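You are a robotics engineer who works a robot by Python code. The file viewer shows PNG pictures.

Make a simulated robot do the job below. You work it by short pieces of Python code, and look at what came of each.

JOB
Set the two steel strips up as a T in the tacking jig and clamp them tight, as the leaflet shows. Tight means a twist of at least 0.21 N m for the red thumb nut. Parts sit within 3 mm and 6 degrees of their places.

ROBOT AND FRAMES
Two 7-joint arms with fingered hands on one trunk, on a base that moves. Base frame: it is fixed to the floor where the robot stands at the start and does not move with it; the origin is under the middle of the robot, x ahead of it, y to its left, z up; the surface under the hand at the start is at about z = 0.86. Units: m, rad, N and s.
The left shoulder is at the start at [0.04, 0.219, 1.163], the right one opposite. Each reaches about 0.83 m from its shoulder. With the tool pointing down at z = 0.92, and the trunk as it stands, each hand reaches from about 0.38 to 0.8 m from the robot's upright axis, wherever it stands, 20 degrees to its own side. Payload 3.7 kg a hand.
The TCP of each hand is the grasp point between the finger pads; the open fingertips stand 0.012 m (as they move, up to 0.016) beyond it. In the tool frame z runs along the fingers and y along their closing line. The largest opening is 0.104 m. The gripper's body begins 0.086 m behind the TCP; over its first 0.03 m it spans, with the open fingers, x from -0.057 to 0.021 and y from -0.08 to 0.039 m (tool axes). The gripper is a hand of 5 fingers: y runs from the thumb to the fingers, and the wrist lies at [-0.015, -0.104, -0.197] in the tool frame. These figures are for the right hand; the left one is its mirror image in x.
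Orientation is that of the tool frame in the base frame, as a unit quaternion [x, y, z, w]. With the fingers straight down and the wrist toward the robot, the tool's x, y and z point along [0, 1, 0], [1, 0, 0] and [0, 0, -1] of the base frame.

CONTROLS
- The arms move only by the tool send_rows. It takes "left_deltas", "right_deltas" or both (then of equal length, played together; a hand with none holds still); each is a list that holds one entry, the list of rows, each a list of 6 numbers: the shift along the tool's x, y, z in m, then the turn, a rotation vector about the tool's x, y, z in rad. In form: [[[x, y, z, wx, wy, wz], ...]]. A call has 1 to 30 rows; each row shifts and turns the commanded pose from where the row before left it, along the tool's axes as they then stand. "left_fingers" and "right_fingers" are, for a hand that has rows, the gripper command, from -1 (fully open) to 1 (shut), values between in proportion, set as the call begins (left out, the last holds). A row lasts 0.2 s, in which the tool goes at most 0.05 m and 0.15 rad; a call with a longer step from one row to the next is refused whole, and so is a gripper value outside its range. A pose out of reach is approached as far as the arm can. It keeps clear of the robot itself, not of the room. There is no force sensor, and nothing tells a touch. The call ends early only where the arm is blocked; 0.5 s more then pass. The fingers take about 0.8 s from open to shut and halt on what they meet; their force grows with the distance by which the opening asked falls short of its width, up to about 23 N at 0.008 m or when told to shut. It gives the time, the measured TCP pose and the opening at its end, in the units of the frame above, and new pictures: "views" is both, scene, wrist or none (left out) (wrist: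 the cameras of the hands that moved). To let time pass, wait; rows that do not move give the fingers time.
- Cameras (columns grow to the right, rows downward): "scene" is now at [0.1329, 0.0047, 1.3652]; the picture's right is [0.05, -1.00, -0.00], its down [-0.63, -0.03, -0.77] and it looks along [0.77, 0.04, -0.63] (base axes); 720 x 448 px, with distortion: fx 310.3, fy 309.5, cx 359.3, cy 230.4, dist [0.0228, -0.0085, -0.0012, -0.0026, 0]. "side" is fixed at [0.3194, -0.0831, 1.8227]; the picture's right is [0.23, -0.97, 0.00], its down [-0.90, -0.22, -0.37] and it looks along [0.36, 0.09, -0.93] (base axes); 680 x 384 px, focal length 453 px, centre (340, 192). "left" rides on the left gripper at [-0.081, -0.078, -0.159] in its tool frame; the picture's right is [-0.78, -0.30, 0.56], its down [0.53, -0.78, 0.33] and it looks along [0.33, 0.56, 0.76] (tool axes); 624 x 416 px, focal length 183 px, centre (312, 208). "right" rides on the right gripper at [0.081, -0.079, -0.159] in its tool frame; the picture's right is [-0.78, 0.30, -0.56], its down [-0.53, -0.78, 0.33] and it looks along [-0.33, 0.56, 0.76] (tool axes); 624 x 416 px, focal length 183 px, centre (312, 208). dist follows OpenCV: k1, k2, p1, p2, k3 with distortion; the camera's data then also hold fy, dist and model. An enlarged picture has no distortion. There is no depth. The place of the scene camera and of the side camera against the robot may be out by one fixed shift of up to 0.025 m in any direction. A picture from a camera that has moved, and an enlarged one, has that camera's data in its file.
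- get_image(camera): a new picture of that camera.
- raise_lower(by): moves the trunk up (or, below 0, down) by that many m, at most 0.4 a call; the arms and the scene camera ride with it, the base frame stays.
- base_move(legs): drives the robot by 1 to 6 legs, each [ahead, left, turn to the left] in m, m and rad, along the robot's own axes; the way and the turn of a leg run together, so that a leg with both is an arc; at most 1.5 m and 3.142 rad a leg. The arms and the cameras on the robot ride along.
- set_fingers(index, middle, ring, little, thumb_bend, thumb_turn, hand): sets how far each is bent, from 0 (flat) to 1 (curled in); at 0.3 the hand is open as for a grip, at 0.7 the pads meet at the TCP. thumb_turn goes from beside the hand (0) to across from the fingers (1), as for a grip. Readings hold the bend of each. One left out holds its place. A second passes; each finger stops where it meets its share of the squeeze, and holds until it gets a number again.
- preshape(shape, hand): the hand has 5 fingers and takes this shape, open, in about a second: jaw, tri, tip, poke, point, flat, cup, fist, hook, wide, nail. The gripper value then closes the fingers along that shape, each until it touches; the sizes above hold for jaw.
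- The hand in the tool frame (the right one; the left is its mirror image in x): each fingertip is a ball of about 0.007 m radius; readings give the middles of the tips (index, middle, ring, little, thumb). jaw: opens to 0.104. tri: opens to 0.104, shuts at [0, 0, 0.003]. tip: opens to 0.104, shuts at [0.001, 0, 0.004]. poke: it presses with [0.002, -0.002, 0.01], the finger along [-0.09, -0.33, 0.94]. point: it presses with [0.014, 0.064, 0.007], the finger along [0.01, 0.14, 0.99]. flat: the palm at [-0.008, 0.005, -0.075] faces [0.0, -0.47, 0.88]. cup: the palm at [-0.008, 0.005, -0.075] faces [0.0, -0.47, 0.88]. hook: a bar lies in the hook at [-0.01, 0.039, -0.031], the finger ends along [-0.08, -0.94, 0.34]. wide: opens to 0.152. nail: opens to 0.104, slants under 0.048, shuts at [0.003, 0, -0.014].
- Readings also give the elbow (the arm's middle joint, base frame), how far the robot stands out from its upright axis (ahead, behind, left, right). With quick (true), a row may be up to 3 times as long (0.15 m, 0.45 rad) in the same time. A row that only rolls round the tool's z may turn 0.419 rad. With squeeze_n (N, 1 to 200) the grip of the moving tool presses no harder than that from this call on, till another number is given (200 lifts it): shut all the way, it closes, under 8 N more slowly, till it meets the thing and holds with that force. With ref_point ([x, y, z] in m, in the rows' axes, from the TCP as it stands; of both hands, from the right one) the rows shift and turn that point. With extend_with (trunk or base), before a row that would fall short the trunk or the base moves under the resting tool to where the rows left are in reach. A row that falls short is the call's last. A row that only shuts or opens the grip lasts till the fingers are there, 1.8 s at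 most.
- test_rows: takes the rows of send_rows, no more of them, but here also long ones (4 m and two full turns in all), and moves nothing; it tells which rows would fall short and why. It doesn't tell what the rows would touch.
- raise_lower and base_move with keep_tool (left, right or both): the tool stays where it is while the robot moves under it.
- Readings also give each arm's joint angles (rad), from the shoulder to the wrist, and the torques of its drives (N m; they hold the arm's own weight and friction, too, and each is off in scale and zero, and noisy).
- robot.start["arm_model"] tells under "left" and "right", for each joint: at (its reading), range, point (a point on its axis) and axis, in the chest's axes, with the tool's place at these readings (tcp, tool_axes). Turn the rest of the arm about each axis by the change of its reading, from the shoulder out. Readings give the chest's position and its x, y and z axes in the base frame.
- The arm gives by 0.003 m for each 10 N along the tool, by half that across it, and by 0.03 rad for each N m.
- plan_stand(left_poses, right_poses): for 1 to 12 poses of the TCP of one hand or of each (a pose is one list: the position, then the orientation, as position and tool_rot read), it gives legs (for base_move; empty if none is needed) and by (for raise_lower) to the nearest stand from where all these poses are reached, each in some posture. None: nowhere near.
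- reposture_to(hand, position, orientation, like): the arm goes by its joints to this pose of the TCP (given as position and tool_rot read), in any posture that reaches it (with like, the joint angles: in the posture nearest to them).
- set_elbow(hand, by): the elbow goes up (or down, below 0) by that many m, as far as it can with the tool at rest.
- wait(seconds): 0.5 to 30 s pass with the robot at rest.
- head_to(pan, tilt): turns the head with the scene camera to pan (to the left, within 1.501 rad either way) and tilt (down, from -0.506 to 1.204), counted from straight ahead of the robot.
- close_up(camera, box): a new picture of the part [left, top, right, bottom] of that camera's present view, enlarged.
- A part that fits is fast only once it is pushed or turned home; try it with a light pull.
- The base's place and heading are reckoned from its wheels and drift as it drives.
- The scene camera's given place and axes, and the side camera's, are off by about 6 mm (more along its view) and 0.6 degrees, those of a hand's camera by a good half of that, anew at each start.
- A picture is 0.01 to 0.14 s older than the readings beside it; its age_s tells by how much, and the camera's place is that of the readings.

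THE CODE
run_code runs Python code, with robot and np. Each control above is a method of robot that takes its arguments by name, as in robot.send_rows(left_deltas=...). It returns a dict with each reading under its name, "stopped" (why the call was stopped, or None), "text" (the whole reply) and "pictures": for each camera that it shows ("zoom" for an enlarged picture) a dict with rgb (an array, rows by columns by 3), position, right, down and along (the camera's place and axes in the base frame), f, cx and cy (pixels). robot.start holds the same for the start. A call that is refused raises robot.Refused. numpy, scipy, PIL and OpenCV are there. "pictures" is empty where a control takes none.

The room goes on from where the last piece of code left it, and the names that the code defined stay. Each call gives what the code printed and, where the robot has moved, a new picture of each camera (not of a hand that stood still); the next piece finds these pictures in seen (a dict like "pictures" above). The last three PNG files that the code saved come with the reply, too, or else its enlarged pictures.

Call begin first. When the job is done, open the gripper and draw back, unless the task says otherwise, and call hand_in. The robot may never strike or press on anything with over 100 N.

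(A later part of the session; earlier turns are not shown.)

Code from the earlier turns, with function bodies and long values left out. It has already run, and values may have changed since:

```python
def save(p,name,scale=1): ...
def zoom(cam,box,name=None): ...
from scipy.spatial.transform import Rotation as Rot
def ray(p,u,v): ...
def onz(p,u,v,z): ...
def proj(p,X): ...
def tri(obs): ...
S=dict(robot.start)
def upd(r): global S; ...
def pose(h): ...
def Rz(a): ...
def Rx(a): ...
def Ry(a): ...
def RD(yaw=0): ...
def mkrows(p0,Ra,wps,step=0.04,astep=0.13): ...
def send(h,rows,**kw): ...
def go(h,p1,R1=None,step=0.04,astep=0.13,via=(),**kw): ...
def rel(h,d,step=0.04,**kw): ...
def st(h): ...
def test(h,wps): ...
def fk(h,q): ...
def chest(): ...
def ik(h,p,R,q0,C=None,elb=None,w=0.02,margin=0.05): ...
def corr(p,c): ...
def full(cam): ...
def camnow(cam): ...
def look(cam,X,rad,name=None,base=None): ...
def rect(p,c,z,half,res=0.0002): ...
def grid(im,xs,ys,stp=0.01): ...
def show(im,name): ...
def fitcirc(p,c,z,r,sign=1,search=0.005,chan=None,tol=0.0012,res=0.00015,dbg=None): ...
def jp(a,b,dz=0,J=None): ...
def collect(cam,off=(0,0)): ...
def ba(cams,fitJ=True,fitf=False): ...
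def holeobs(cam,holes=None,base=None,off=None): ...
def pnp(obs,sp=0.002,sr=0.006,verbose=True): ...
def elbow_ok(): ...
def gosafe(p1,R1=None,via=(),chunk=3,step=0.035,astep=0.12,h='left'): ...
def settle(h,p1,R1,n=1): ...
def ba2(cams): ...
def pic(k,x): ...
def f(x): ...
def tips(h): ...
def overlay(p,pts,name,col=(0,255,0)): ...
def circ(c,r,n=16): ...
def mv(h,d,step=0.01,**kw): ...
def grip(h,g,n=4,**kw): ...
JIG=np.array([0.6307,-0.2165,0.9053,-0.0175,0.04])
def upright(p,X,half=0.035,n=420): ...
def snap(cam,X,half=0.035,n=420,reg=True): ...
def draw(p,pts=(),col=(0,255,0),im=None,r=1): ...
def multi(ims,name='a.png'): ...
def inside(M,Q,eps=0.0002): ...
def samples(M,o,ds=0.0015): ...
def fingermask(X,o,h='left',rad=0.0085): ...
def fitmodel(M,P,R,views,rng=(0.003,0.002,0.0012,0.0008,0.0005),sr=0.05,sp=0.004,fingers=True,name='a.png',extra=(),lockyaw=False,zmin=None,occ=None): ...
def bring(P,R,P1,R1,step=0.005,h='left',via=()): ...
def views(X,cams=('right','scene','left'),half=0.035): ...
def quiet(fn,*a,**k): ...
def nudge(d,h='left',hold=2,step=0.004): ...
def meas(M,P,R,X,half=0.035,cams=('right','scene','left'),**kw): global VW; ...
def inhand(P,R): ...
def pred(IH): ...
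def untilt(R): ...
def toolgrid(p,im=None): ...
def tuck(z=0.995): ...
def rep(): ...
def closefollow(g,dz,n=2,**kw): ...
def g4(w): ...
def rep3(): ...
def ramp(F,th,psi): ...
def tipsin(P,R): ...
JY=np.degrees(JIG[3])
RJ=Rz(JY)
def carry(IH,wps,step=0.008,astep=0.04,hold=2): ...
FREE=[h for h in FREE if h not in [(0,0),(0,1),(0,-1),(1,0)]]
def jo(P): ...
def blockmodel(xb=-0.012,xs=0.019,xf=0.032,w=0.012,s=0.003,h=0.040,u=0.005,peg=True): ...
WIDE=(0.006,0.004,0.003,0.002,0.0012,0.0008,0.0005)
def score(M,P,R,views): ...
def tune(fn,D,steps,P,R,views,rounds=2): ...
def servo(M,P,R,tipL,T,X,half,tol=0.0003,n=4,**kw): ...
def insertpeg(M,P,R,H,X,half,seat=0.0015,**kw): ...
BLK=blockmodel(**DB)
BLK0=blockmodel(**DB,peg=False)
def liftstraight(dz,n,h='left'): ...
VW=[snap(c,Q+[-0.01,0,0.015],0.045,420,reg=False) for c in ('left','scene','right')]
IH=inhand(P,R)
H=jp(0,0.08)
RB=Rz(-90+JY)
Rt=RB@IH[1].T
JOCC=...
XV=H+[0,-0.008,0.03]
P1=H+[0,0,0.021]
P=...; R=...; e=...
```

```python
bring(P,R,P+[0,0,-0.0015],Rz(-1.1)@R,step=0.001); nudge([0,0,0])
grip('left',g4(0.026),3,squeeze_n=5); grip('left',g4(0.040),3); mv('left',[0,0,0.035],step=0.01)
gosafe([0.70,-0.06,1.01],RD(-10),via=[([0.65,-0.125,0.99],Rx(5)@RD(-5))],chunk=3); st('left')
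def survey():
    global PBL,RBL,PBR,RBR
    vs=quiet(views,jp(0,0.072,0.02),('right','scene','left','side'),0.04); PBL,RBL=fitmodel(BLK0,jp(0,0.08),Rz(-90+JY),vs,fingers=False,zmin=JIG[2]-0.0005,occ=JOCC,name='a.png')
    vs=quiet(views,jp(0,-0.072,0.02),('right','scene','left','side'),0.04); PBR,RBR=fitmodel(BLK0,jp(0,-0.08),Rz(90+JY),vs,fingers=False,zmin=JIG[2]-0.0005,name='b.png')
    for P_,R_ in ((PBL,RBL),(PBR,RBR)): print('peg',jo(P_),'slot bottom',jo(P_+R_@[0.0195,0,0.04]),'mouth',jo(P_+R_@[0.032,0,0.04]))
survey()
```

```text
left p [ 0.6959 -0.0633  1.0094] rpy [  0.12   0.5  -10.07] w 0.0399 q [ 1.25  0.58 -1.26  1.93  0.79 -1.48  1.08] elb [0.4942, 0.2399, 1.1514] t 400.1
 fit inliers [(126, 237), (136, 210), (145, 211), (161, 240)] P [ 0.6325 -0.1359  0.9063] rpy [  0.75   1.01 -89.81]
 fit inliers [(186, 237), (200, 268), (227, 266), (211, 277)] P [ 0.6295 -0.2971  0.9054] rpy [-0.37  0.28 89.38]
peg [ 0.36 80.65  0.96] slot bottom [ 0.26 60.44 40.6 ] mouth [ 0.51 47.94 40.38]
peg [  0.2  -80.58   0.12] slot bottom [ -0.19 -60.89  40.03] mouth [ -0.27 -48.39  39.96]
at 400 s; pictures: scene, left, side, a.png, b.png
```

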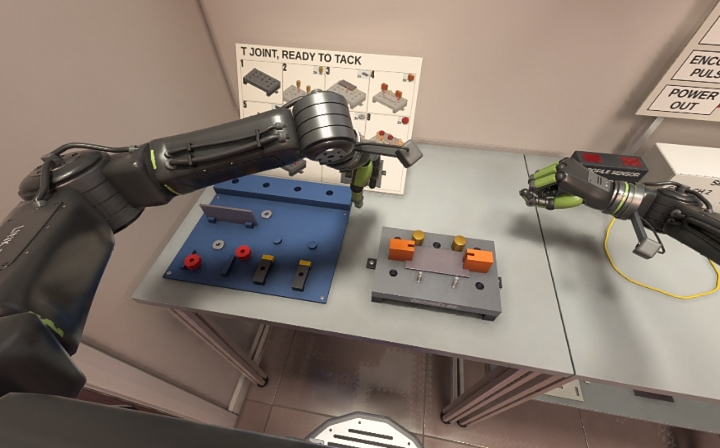

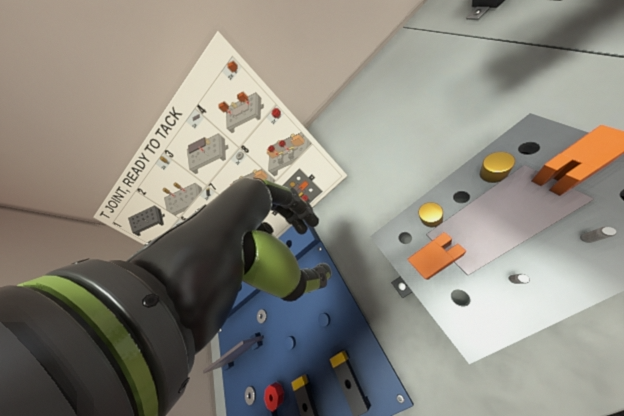

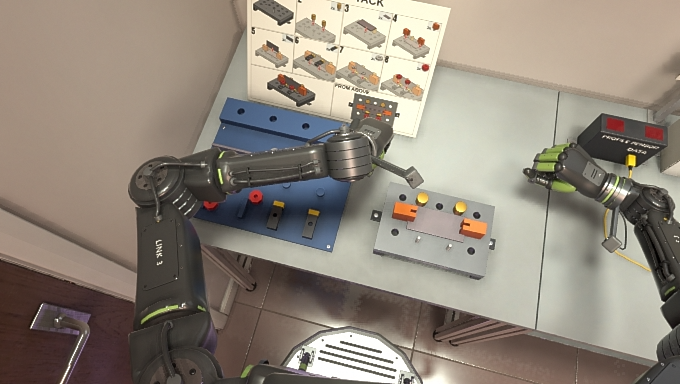

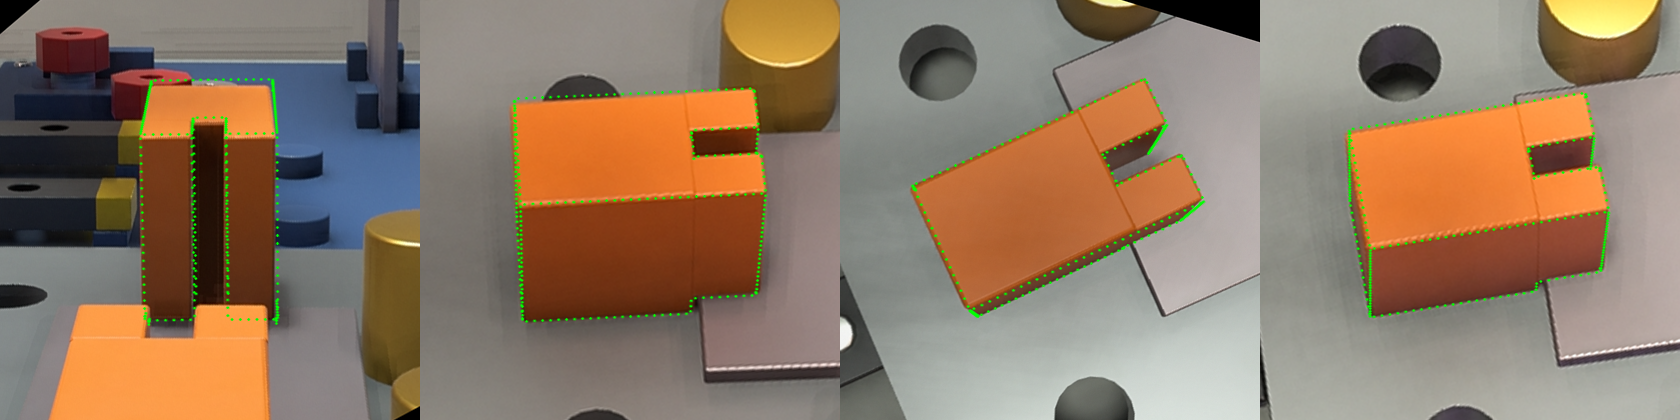

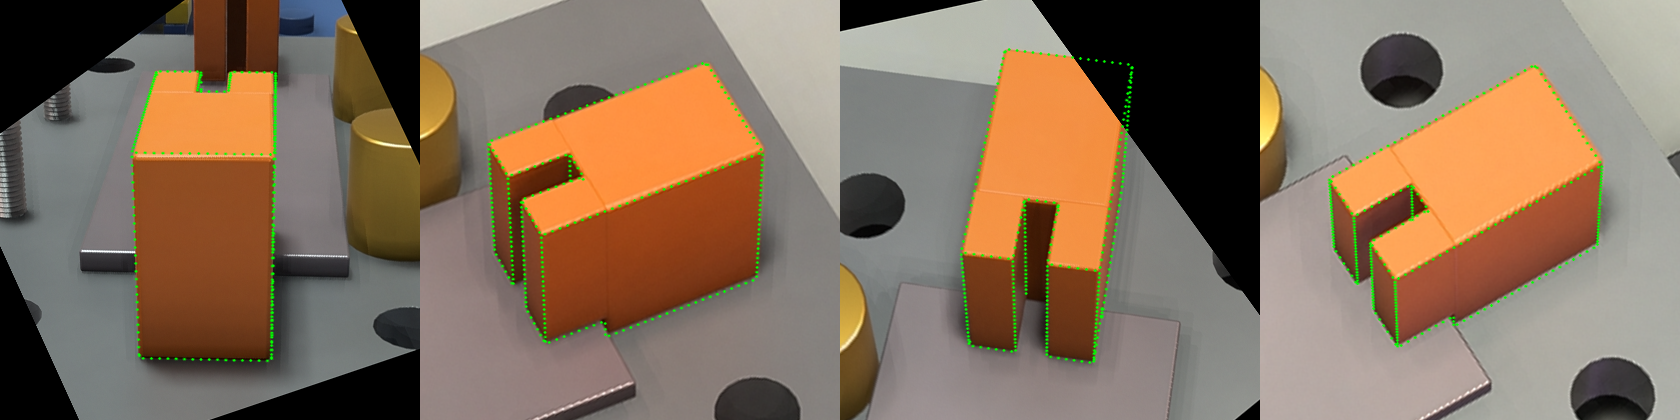

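```python
tuck(1.0); st('left'); grip('left',g4(0.026),2)
gosafe([0.70,0.10,0.985],RD(-1),chunk=3); tuck(0.98); st('left')
gosafe([0.692,0.2415,0.945],RD(-1),via=[([0.695,0.22,0.965],RD(-1))],chunk=2); nudge([0,0,0]); st('left')
def upmodel(t=0.002,L=0.06,h=0.05): return [('box',-t,t,-L,L,0,h)]
UP=upmodel(); Q=np.array([0.693,0.2415,0.866])
VW=[snap(c,Q+[0,0,0.03],0.075,560,reg=False) for c in ('left','scene','right')]
P,R=fitmodel(UP,Q,Rz(-1),VW[:2],sr=0.03,rng=WIDE,extra=tips('left')[[0,1,4]]); show(draw(VW[2],samples(UP,R.T@(VW[2]['position']-P))[0]@R.T+P),'b.png')
```

```text
left p [ 0.6964 -0.0624  1.0086] rpy [ 0.09 -0.07 -9.98] w 0.0399 q [ 0.71  0.17 -0.53  1.93  0.28 -1.84  0.48] elb [0.448, 0.1269, 1.0031] t 401.8
left p [0.7027 0.1007 0.9875] rpy [-0.24  0.08 -1.05] w 0.0255 q [ 0.52  0.33 -0.13  1.98  0.33 -1.78  0.24] elb [0.3964, 0.185, 0.9815] t 406.2
left p [0.6912 0.241  0.9452] rpy [ 0.08 -0.24 -0.97] w 0.0255 q [ 0.34  0.52  0.17  1.84  0.55 -1.57 -0.03] elb [0.3432, 0.2447, 0.9786] t 410.1
 fit inliers [(175, 199), (153, 224)] P [0.6931 0.2428 0.866 ] rpy [-0.14 -0.41 -1.14]
at 410 s; pictures: scene, left, side, a.png, b.png
```

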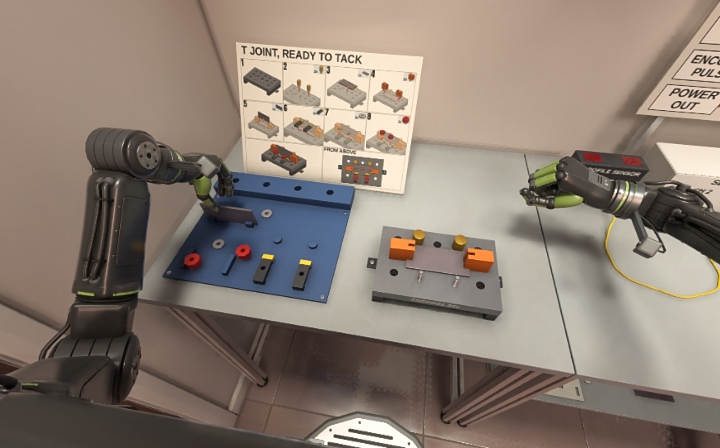

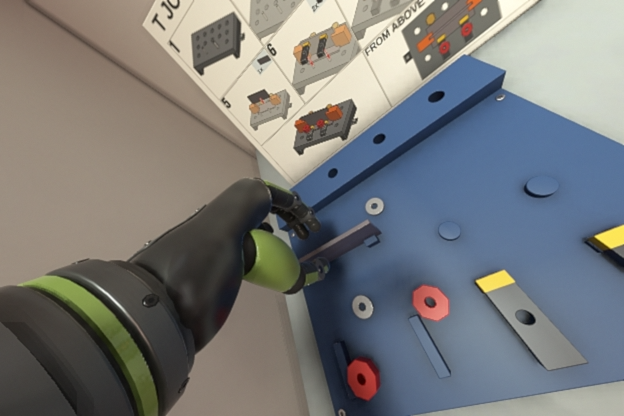

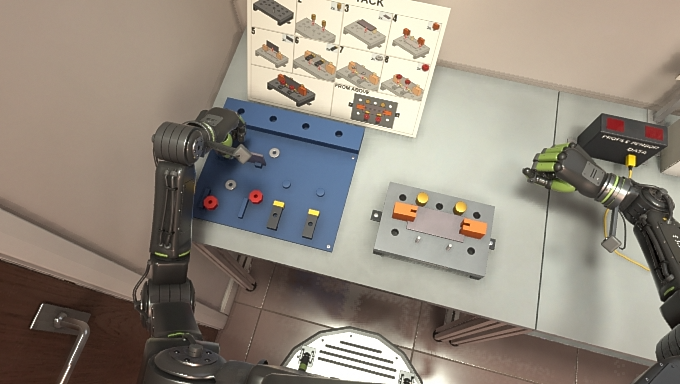

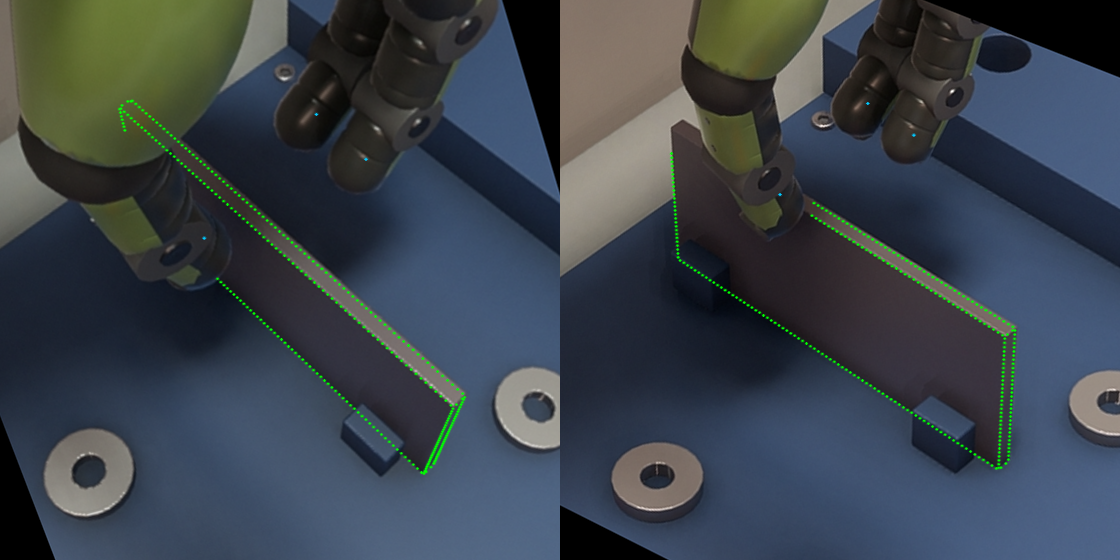

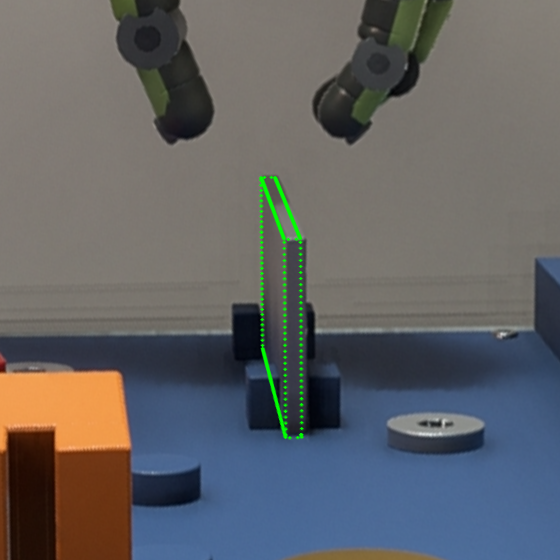

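```python
tuck(0.965)
Pg=np.array([0.6932,0.2425,0.9078]); Rg=RD(-1.1)
go('left',Pg+[0,0,0.015],Rg,step=0.012); nudge([0,0,0]); nudge(Pg-pose('left')[0],step=0.006); e=Pg-pose('left')[0]
if np.linalg.norm(e)>0.0012: nudge(e*0.7)
rep3(); st('left')
for w,f_ in ((0.012,5),(0.006,5),(0.002,6)): grip('left',g4(w),3,squeeze_n=f_); rep3()
grip('left',1.0,3,squeeze_n=13); rep3()
liftstraight(0.015,3); nudge([0,0,0.01],step=0.005); rep3()
Q=P+[0,0,0.024]; VW=[snap(c,Q+[0,0,0.03],0.075,420,reg=False) for c in ('left','scene','right')]
P,R=fitmodel(UP,Q,R,VW,sr=0.08,rng=WIDE,extra=tips('left')[[0,1,4]]); print(tipsin(P,R).round(1))
```

```text
tcp [0.6941 0.2423 0.9073] w 0.0255 idx [0.714  0.2335 0.9029] mid [0.7149 0.2501 0.9037] thb [0.6733 0.2432 0.9043] tq [8.6 5.8 2.5 5.8]
left p [0.6941 0.2423 0.9073] rpy [ 0.16  0.33 -1.13] w 0.0255 q [ 0.31  0.4   0.23  1.77  0.46 -1.52 -0.15] elb [0.335, 0.2106, 0.963] t 413.5
 tcp [0.6938 0.2423 0.9078] w 0.0122 idx [0.7061 0.2329 0.9034] mid [0.7079 0.2506 0.9041] thb [0.6796 0.2418 0.9048] tq [8.6 5.8 2.5 5.4]
 tcp [0.6938 0.2421 0.9077] w 0.0067 idx [0.7023 0.2334 0.904 ] mid [0.703  0.2496 0.9048] thb [0.686  0.2422 0.9064] tq [8.6 5.9 2.7 5.5]
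 tcp [0.6939 0.2421 0.9081] w 0.0043 idx [0.7028 0.2345 0.904 ] mid [0.7015 0.2508 0.9033] thb [0.6861 0.2422 0.9068] tq [8.2 6.2 2.4 5.2]
 tcp [0.6939 0.2422 0.9079] w 0.0037 idx [0.7028 0.2346 0.9038] mid [0.7019 0.2511 0.905 ] thb [0.6867 0.2422 0.9064] tq [8.1 5.5 2.6 5.4]
   [-1.1  0.9  2.3] 0.0038
   [-0.6 -0.1  9.7] 0.0038
   [-0.6 -1.2 14.8] 0.0037
 tcp [0.6942 0.2411 0.9324] w 0.0037 idx [0.7031 0.2335 0.9283] mid [0.702  0.2501 0.9284] thb [0.687  0.2411 0.9309] tq [9.8 6.5 2.9 5.8]
 fit inliers [(152, 162), (116, 259), (146, 262)] P [0.6919 0.2417 0.8905] rpy [-0.01  1.64 -0.95]
[[10.3 -8.  38.2]
 [ 8.8  8.5 38.2]
 [-6.1 -0.7 40.3]]
at 421 s; pictures: scene, left, side, a.png
```

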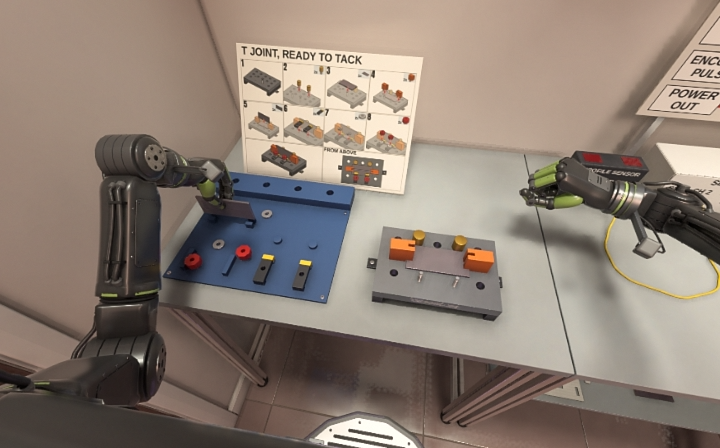

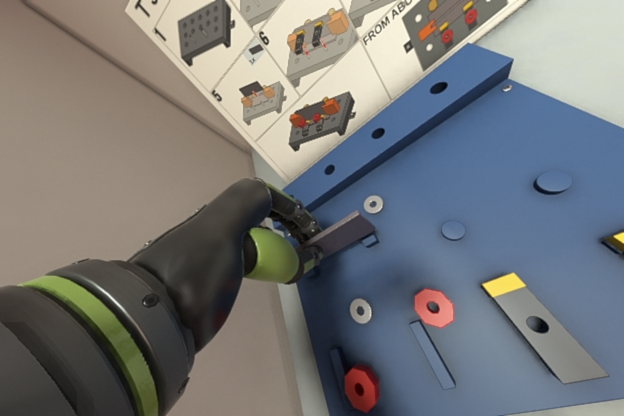

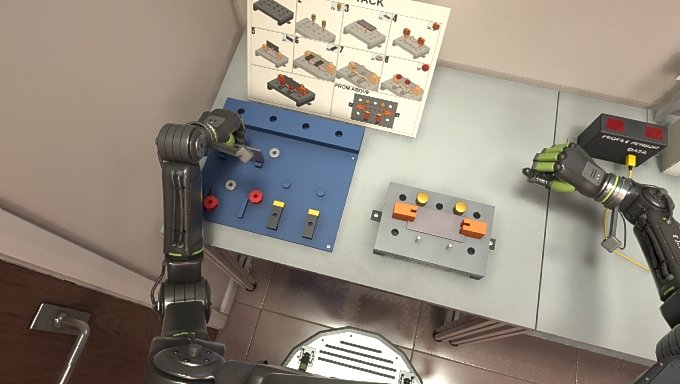

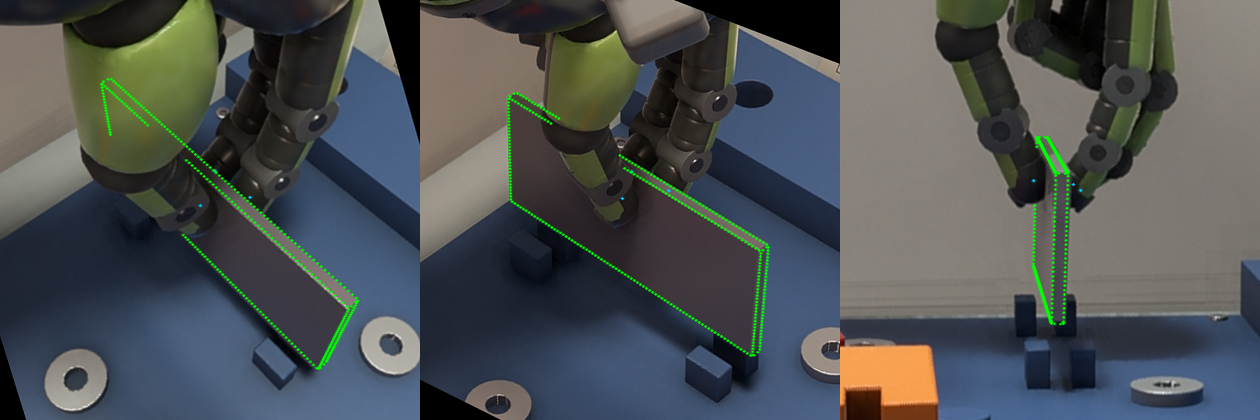

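```python
IH=inhand(P,R)
carry(IH,[([0.695,0.225,0.925],RJ)],step=0.012,hold=0); st('left')
carry(IH,[([0.69,0.05,0.955],RJ)],step=0.02,hold=0); st('left')
T=jp(0.0001,-0.0002,0.040)
carry(IH,[([0.65,-0.12,0.962],RJ),(T+[0,0,0.016],RJ),(T+[0,0,0.010],RJ)],step=0.015); st('left')
JOCC.append(('box',-0.012,0.012,0.048,0.093,0,0.04))
P,R=pred(IH); P,R=meas(UP,P,R,T+[0,0,0.02],half=0.075,cams=('right','scene','left','side'),rng=WIDE,sr=0.08,occ=JOCC); print(jo(P))
```

```text
left p [0.6952 0.2252 0.9665] rpy [ 0.17 -1.13 -0.97] w 0.0037 q [ 0.4   0.41  0.21  1.88  0.46 -1.66 -0.08] elb [0.3584, 0.2165, 0.9735] t 422.7
left p [0.6914 0.05   0.9982] rpy [-0.14 -1.78 -1.46] w 0.0031 q [ 0.52  0.22 -0.21  2.05  0.21 -1.84  0.29] elb [0.4032, 0.1511, 0.9712] t 425.7
left p [ 0.6338 -0.2145  0.9955] rpy [ 0.5  -1.13 -1.14] w 0.0037 q [ 1.21  0.07 -1.36  1.82  0.57 -1.82  1.46] elb [0.53, 0.0882, 1.1288] t 430.1
 fit inliers [(157, 242), (255, 312), (142, 185), (96, 187)] P [ 0.6314 -0.2145  0.9544] rpy [ 0.85  1.24 -0.07]
[ 0.66  2.   49.06]
at 430 s; pictures: scene, left, side, a.png
```

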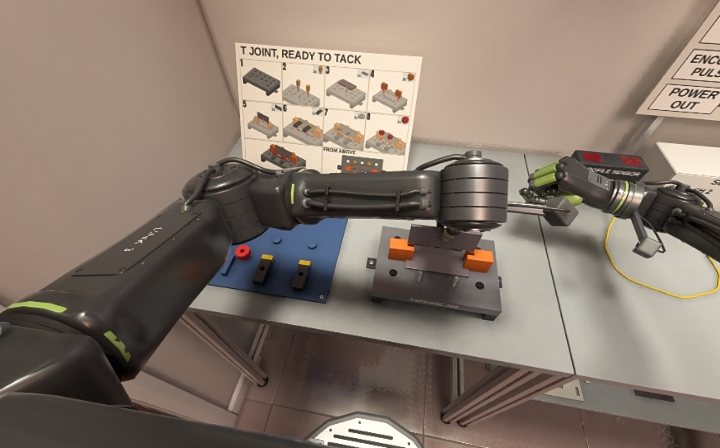

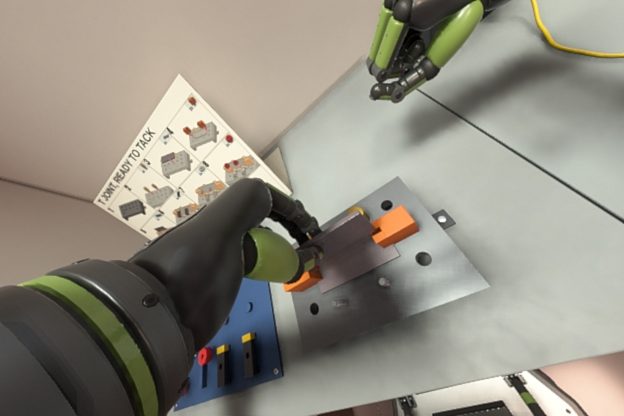

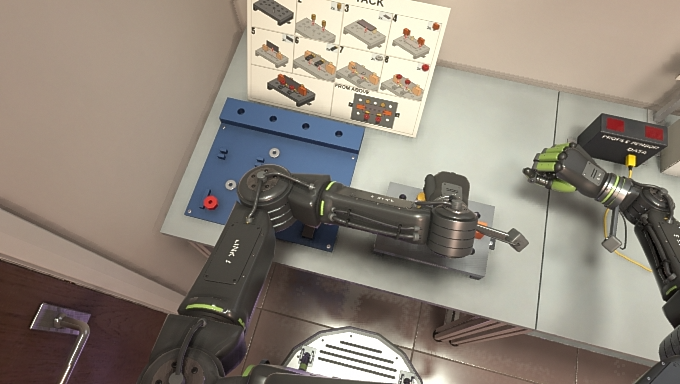

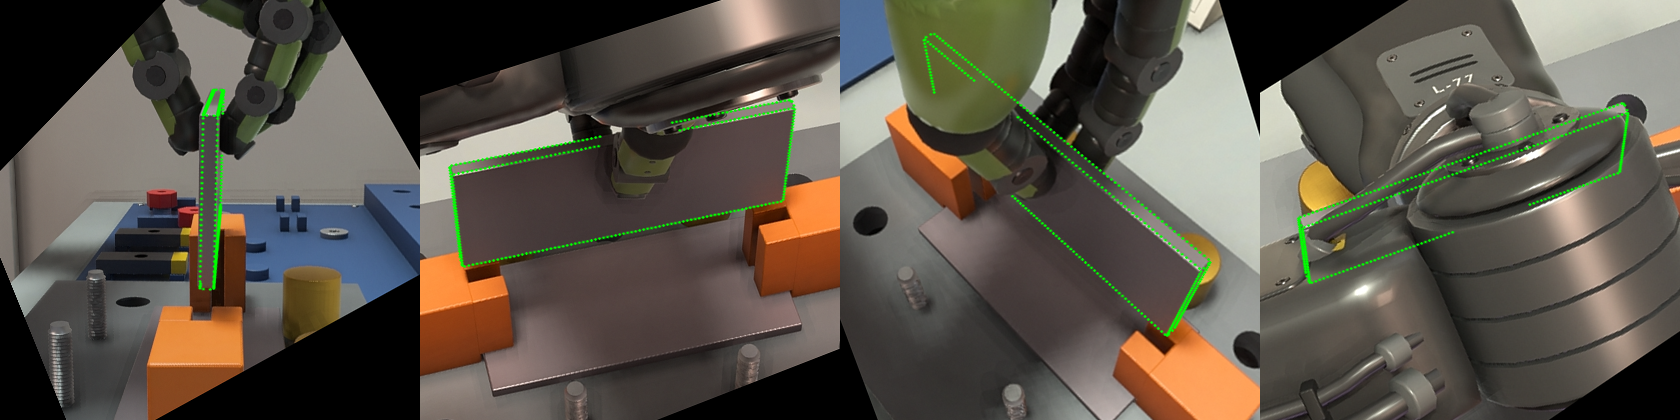

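```python
RS=Rz(JY-0.3); C3=('right','scene','left')
def corners(P,R): return 'right corner',jo(P+R@[0,-0.06,0]),'left corner',jo(P+R@[0,0.06,0]),Rot.from_matrix(RS.T@R).as_euler('xyz',degrees=True).round(1)
Rt_=RS@Rx(3); cR=jp(-0.0002,-0.0580,0.0425); P1=cR-Rt_@[0,-0.06,0]
bring(P,R,P1,Rt_,step=0.003); nudge([0,0,0])
XV=T+[0,0,0.018]
P,R=meas(UP,P1,Rt_,XV,half=0.075,occ=JOCC,rng=WIDE[1:],name=None); print(*corners(P,R))
bring(P,R,P1,Rt_,step=0.003); nudge([0,0,0]); P,R=meas(UP,P1,Rt_,XV,half=0.075,occ=JOCC,rng=WIDE[1:],name=None); print(*corners(P,R))
for i in range(3):
    e=cR-(P+R@[0,-0.06,0])
    if abs(e[0])<0.0004 and abs(e[1])<0.0012: break
    nudge(e*[0.7,0.5,0.7]); P,R=quiet(meas,UP,P+e*0.7,R,XV,half=0.075,occ=JOCC,name=None); print(*corners(P,R))
vs=quiet(views,cR,C3,0.018); multi([v['rgb'] for v in vs],'b.png')
```

```text
fit inliers [(166, 215), (201, 274), (102, 160)] P [ 0.6309 -0.2149  0.9496] rpy [ 3.31 -0.31 -1.02]
right corner [  0.19 -58.31  40.81] left corner [ 0.19 61.49 47.73] [ 3.3 -0.3  0.3]
 fit inliers [(182, 265), (170, 288), (103, 166)] P [ 0.6305 -0.2142  0.9524] rpy [ 3.21 -0.82 -2.21]
right corner [ -1.43 -57.56  43.73] left corner [ 0.99 62.23 50.45] [ 3.2 -0.8 -0.9]
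right corner [ -1.13 -58.97  43.12] left corner [ 1.09 60.85 49.23] [ 2.9 -0.6 -0.8]
right corner [ -0.13 -58.1   43.53] left corner [ 1.86 61.75 49.22] [ 2.7 -0.6 -0.7]
at 434 s; pictures: scene, left, side, b.png
```

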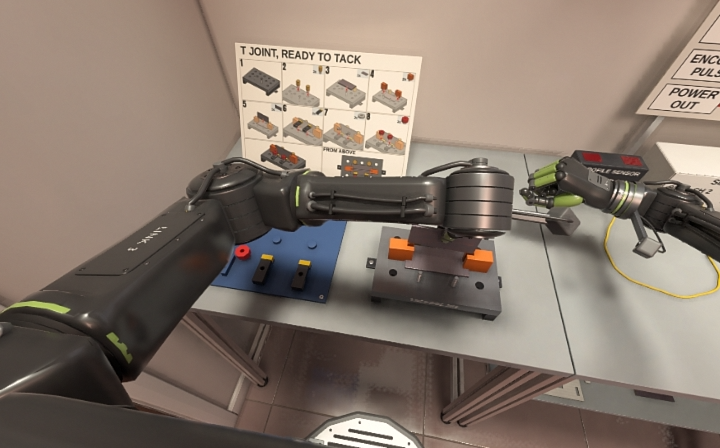

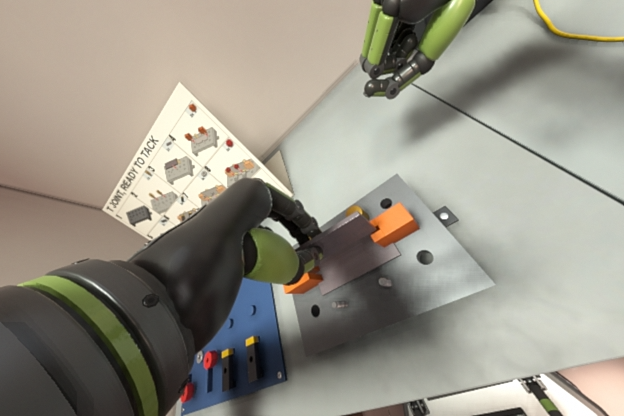

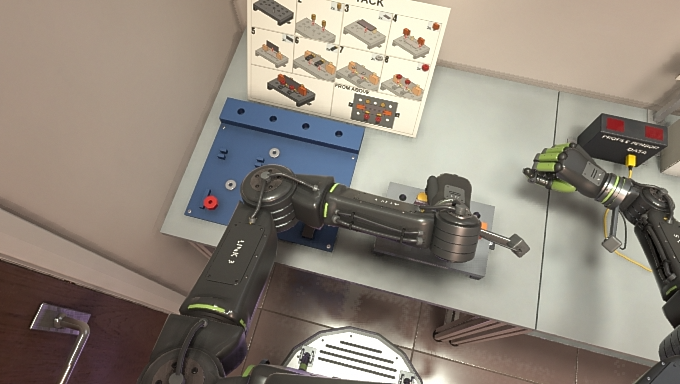

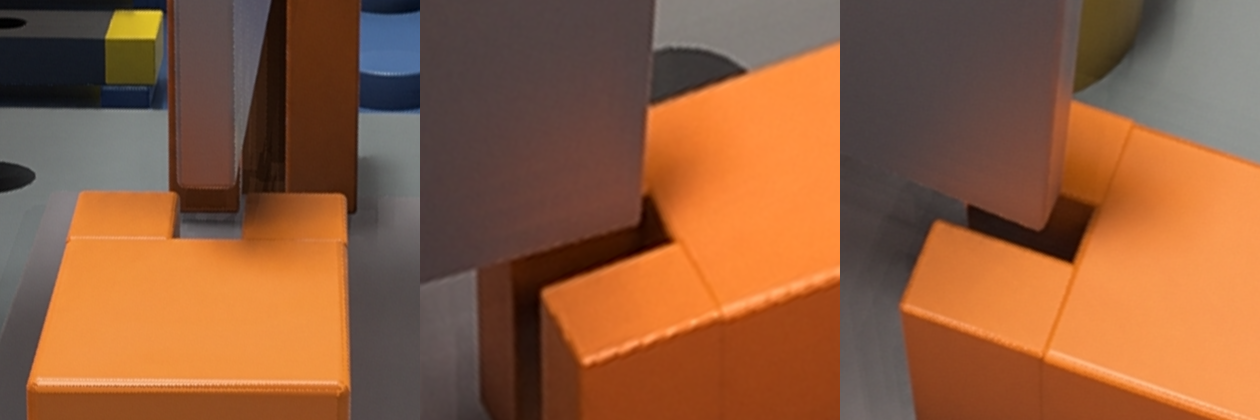

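```python
UP=upmodel(t=0.0025)
P,R=fitmodel(UP,P,R,VW,occ=JOCC,name=None); print(*corners(P,R))
nudge([0,0,-0.0055],step=0.001)
P,R=meas(UP,P+[0,0,-0.005],R,XV,half=0.075,occ=JOCC,rng=WIDE[1:],name='a.png'); print(*corners(P,R))
def ends():
    ims=[]
    for c,X in (('right',jp(0,-0.058,0.042)),('left',jp(0,-0.056,0.042)),('scene',jp(0,-0.056,0.042)),('scene',jp(0,0.056,0.042))): ims.append(quiet(snap,c,X,0.016,360)['rgb'])
    multi(ims,'b.png')
ends()
```

```text
fit inliers [(279, 320), (128, 287), (131, 197)] P [ 0.6313 -0.2149  0.9518] rpy [ 2.51 -0.58 -2.1 ]
right corner [ -0.57 -58.33  43.83] left corner [ 1.67 61.53 49.08] [ 2.5 -0.6 -0.8]
 fit inliers [(234, 304), (126, 265), (120, 186)] P [ 0.6318 -0.2163  0.9461] rpy [ 2.37 -0.25 -2.55]
right corner [ -0.53 -59.69  38.3 ] left corner [ 2.69 60.17 43.26] [ 2.4 -0.2 -1.2]
at 436 s; pictures: scene, left, side, a.png, b.png
```

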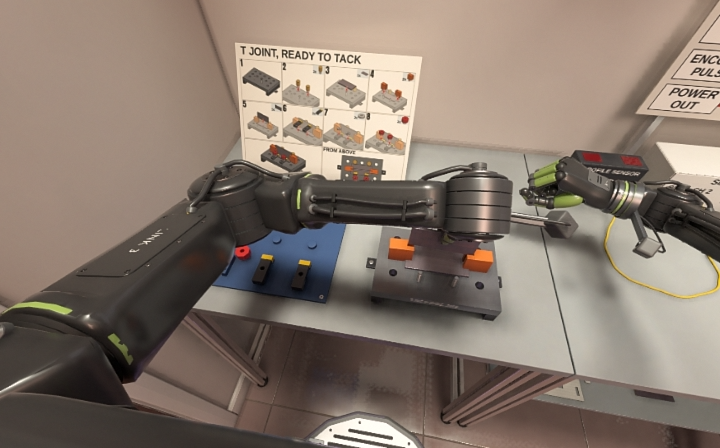

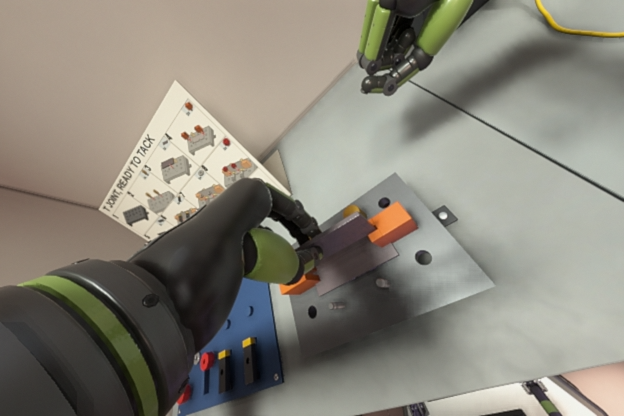

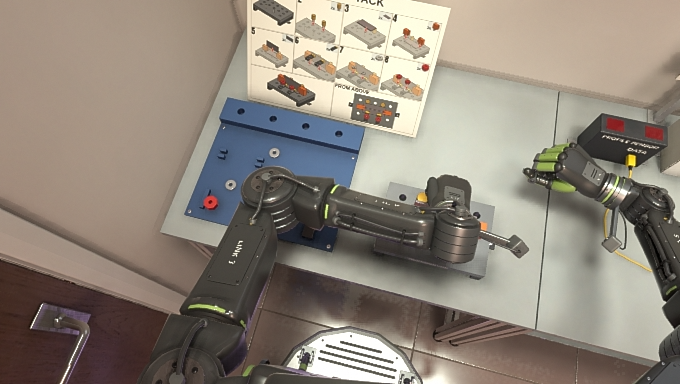

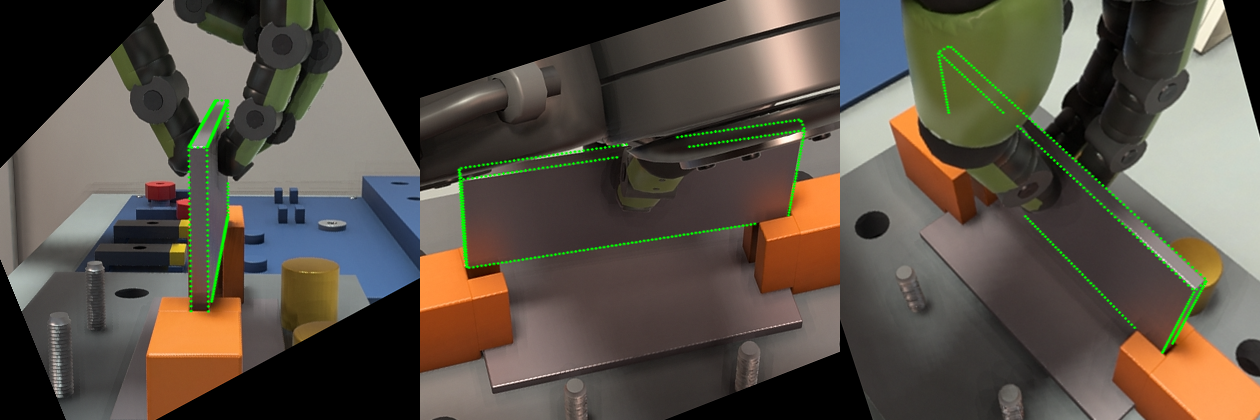

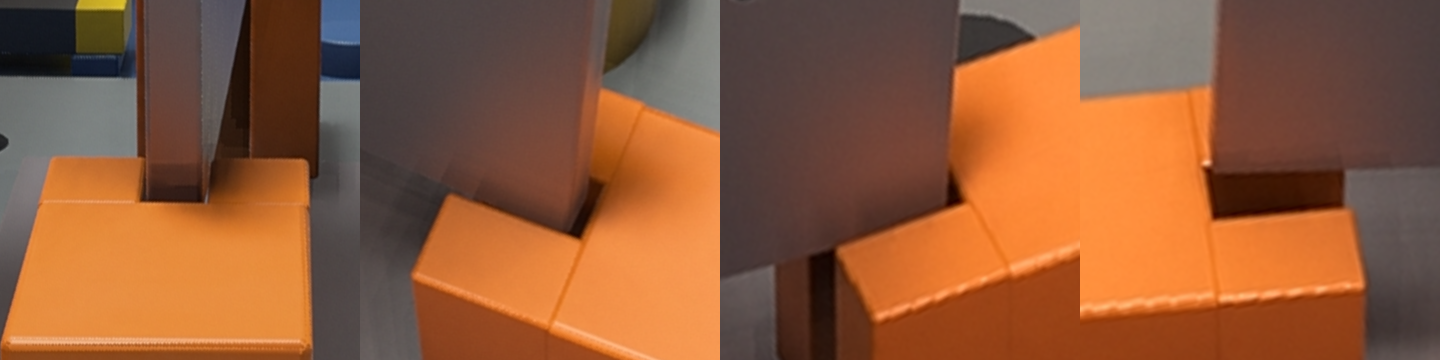

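```python
for i in range(4):
    cl=jo(P+R@[0,0.06,0])
    if abs(cl[0]-0.35)<0.4 and cl[1]<60.0 and i>0: break
    Rt_=RS@Rx(2.8); cR=jp(-0.0003,-0.0605,0.0365); P1=cR-Rt_@[0,-0.06,0]
    g=1.0 if i==0 else 0.6
    Rm=Rot.from_rotvec(Rot.from_matrix(Rt_@R.T).as_rotvec()*g).as_matrix()@R
    bring(P,R,P+(P1-P)*g,Rm,step=0.001); nudge([0,0,0])
    P,R=quiet(meas,UP,P+(P1-P)*g,Rm,XV,half=0.075,occ=JOCC,rng=WIDE[2:],name='a.png'); print(*corners(P,R))
ends()
```

```text
right corner [ -0.58 -59.82  38.01] left corner [ 0.43 60.06 43.11] [ 2.4 -0.2 -0.2]
right corner [ -0.67 -60.04  36.75] left corner [ 0.35 59.81 42.7 ] [ 2.8  0.  -0.2]
at 438 s; pictures: scene, side, a.png, b.png
```

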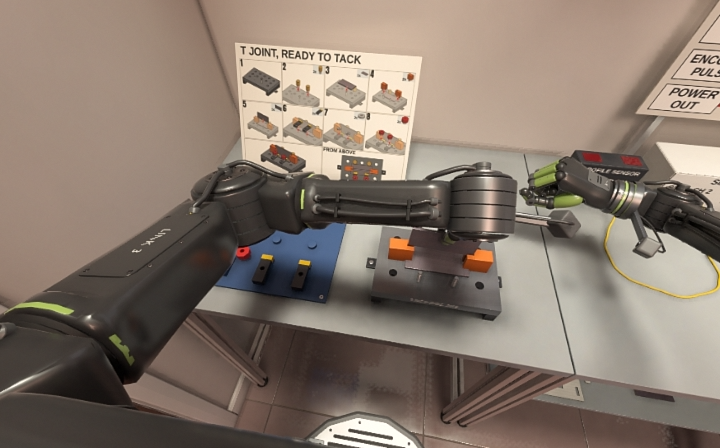

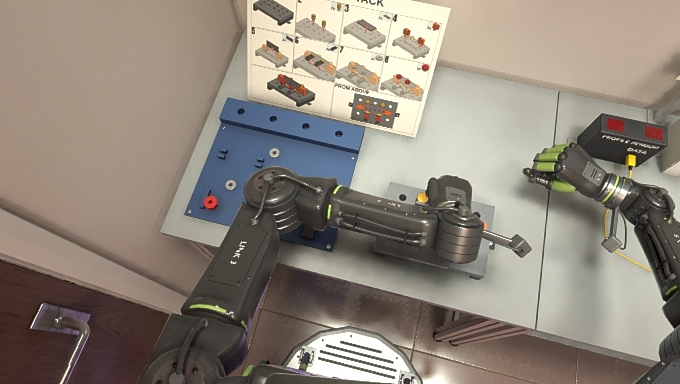

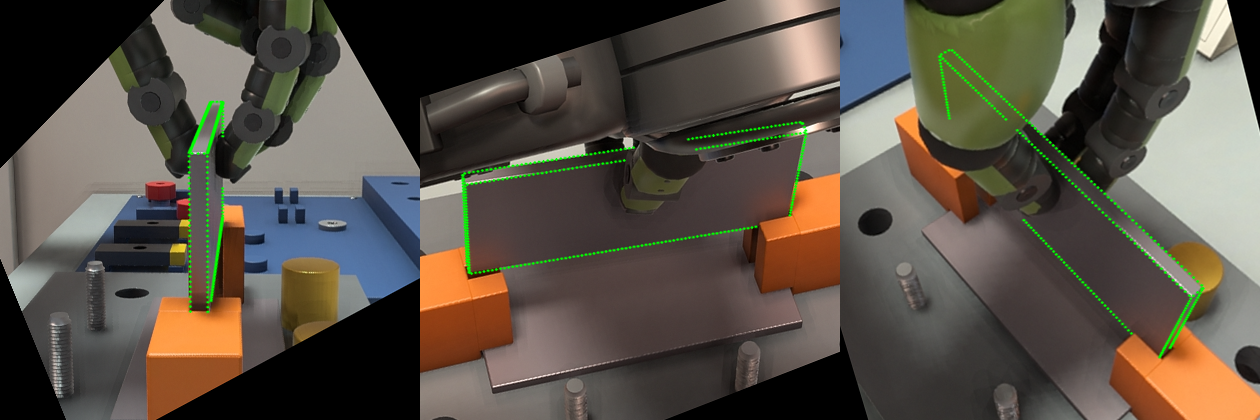

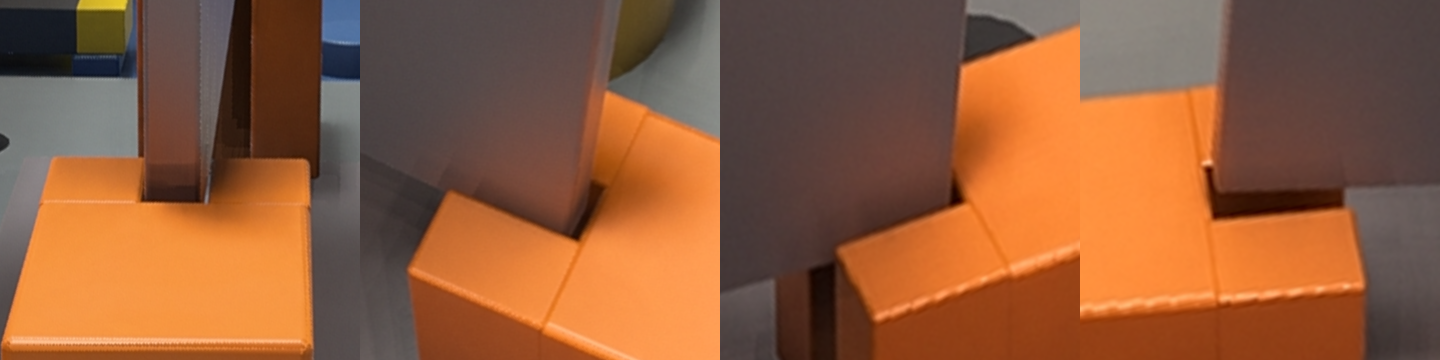

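```python
Rt_=RS@Rx(0.6); cR=jp(-0.0003,-0.0603,0.0335); P1=cR-Rt_@[0,-0.06,0]
bring(P,R,P1,Rt_,step=0.001); nudge([0,0,0])
P,R=meas(UP,P1,Rt_,XV,half=0.075,occ=JOCC,rng=WIDE[1:],name='a.png'); print(*corners(P,R)); rep3()
ends()
```

```text
fit inliers [(238, 276), (147, 261), (100, 171)] P [ 0.6305 -0.2173  0.9385] rpy [-0.78  0.3  -1.61]
right corner [ -0.78 -60.79  33.99] left corner [ 0.49 59.19 32.35] [-0.8  0.3 -0.3]
 tcp [ 0.6332 -0.2177  0.9804] w 0.0029 idx [ 0.6406 -0.2261  0.9762] mid [ 0.6414 -0.2084  0.9761] thb [ 0.6249 -0.2176  0.9773] tq [12.9 -3.6  6.9  2.4]
at 441 s; pictures: scene, left, side, a.png, b.png
```

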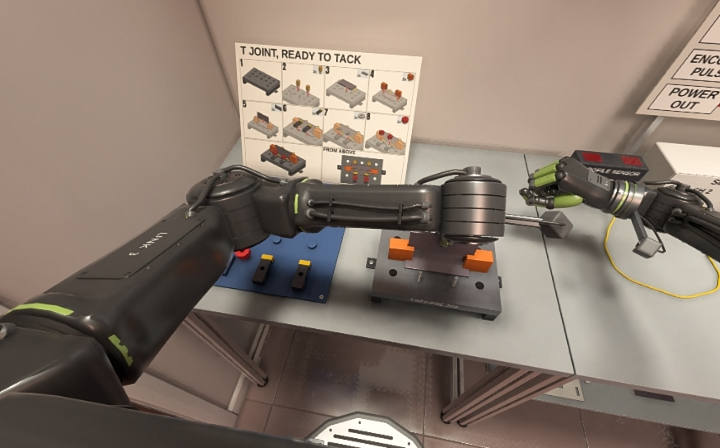

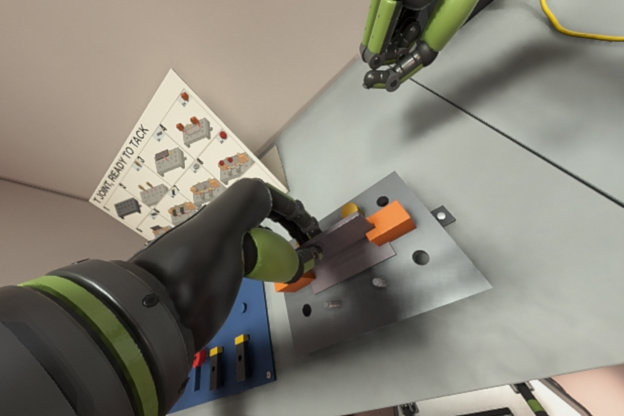

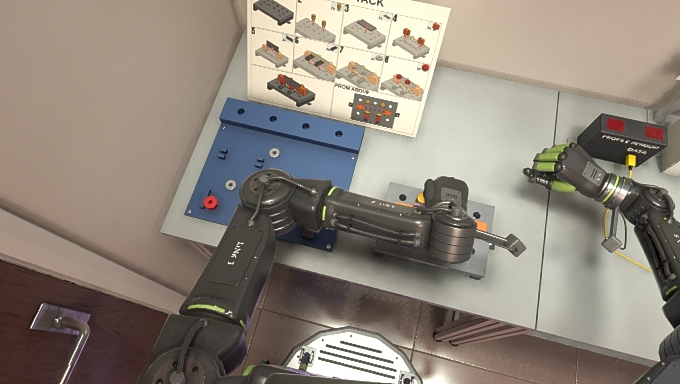

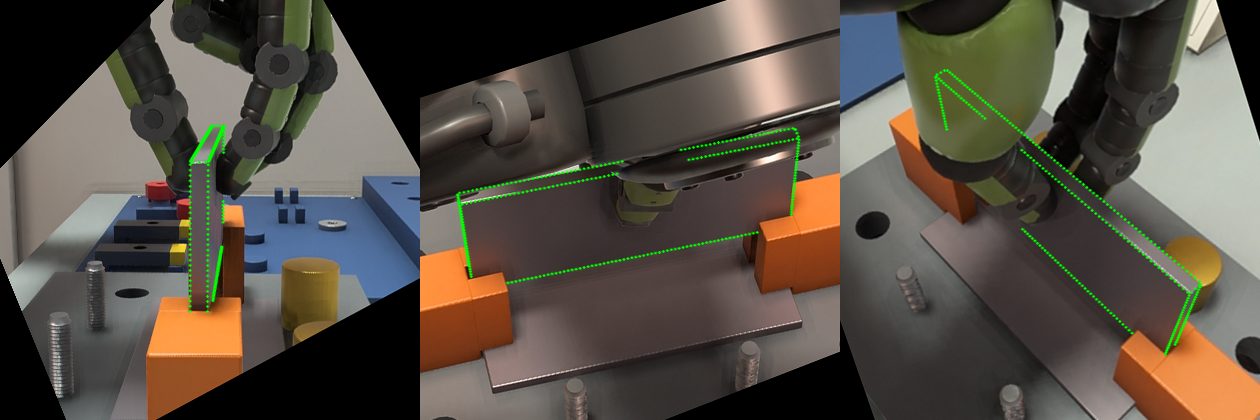

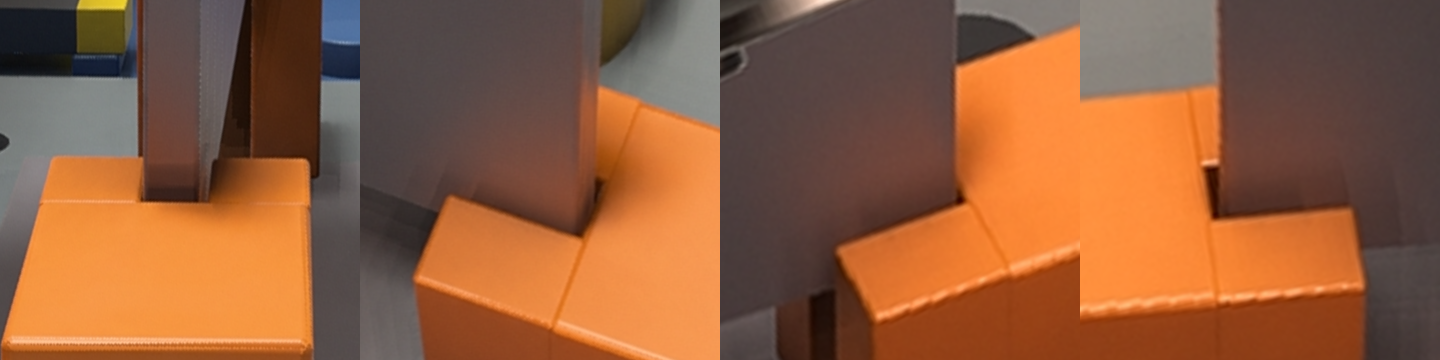

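```python
for zt in (0.023,0.012,0.0035):
    P1=jp(0,-0.0002,zt); Rm=Rot.from_rotvec(Rot.from_matrix(RS@R.T).as_rotvec()*0.7).as_matrix()@R
    bring(P,R,P1,Rm,step=0.002); nudge([0,0,0])
    P,R=quiet(meas,UP,P1+[0,0,0.001],Rm,jp(0,0,0.035),half=0.075,occ=JOCC,rng=WIDE[1:],name='a.png'); print(*corners(P,R)); rep3()
    if P[2]-P1[2]>0.004: break
```

```text
right corner [ -0.91 -61.27  22.6 ] left corner [ 0.18 58.72 21.77] [-0.4  0.2 -0.2]
 tcp [ 0.6327 -0.2182  0.9676] w 0.0031 idx [ 0.6401 -0.2266  0.9634] mid [ 0.6414 -0.2092  0.9653] thb [ 0.6244 -0.2181  0.9645] tq [12.7 -3.8  6.9  2.8]
right corner [  0.24 -59.93  11.06] left corner [ 0.95 60.05 12.61] [ 0.7  0.3 -0. ]
 tcp [ 0.6323 -0.2174  0.9578] w 0.0031 idx [ 0.6392 -0.2246  0.9554] mid [ 0.6409 -0.2083  0.9557] thb [ 0.624  -0.2173  0.9547] tq [12.9 -2.8  7.   2.6]
right corner [ -0.46 -61.17   5.83] left corner [ 0.1  58.82  5.07] [-0.4 -0.6  0. ]
 tcp [ 0.6318 -0.2185  0.9511] w 0.0034 idx [ 0.6387 -0.2257  0.9487] mid [ 0.6404 -0.2094  0.9489] thb [ 0.6235 -0.2184  0.948 ] tq [10.9 -3.2  5.4  2.3]
at 447 s; pictures: scene, left, side, a.png
```

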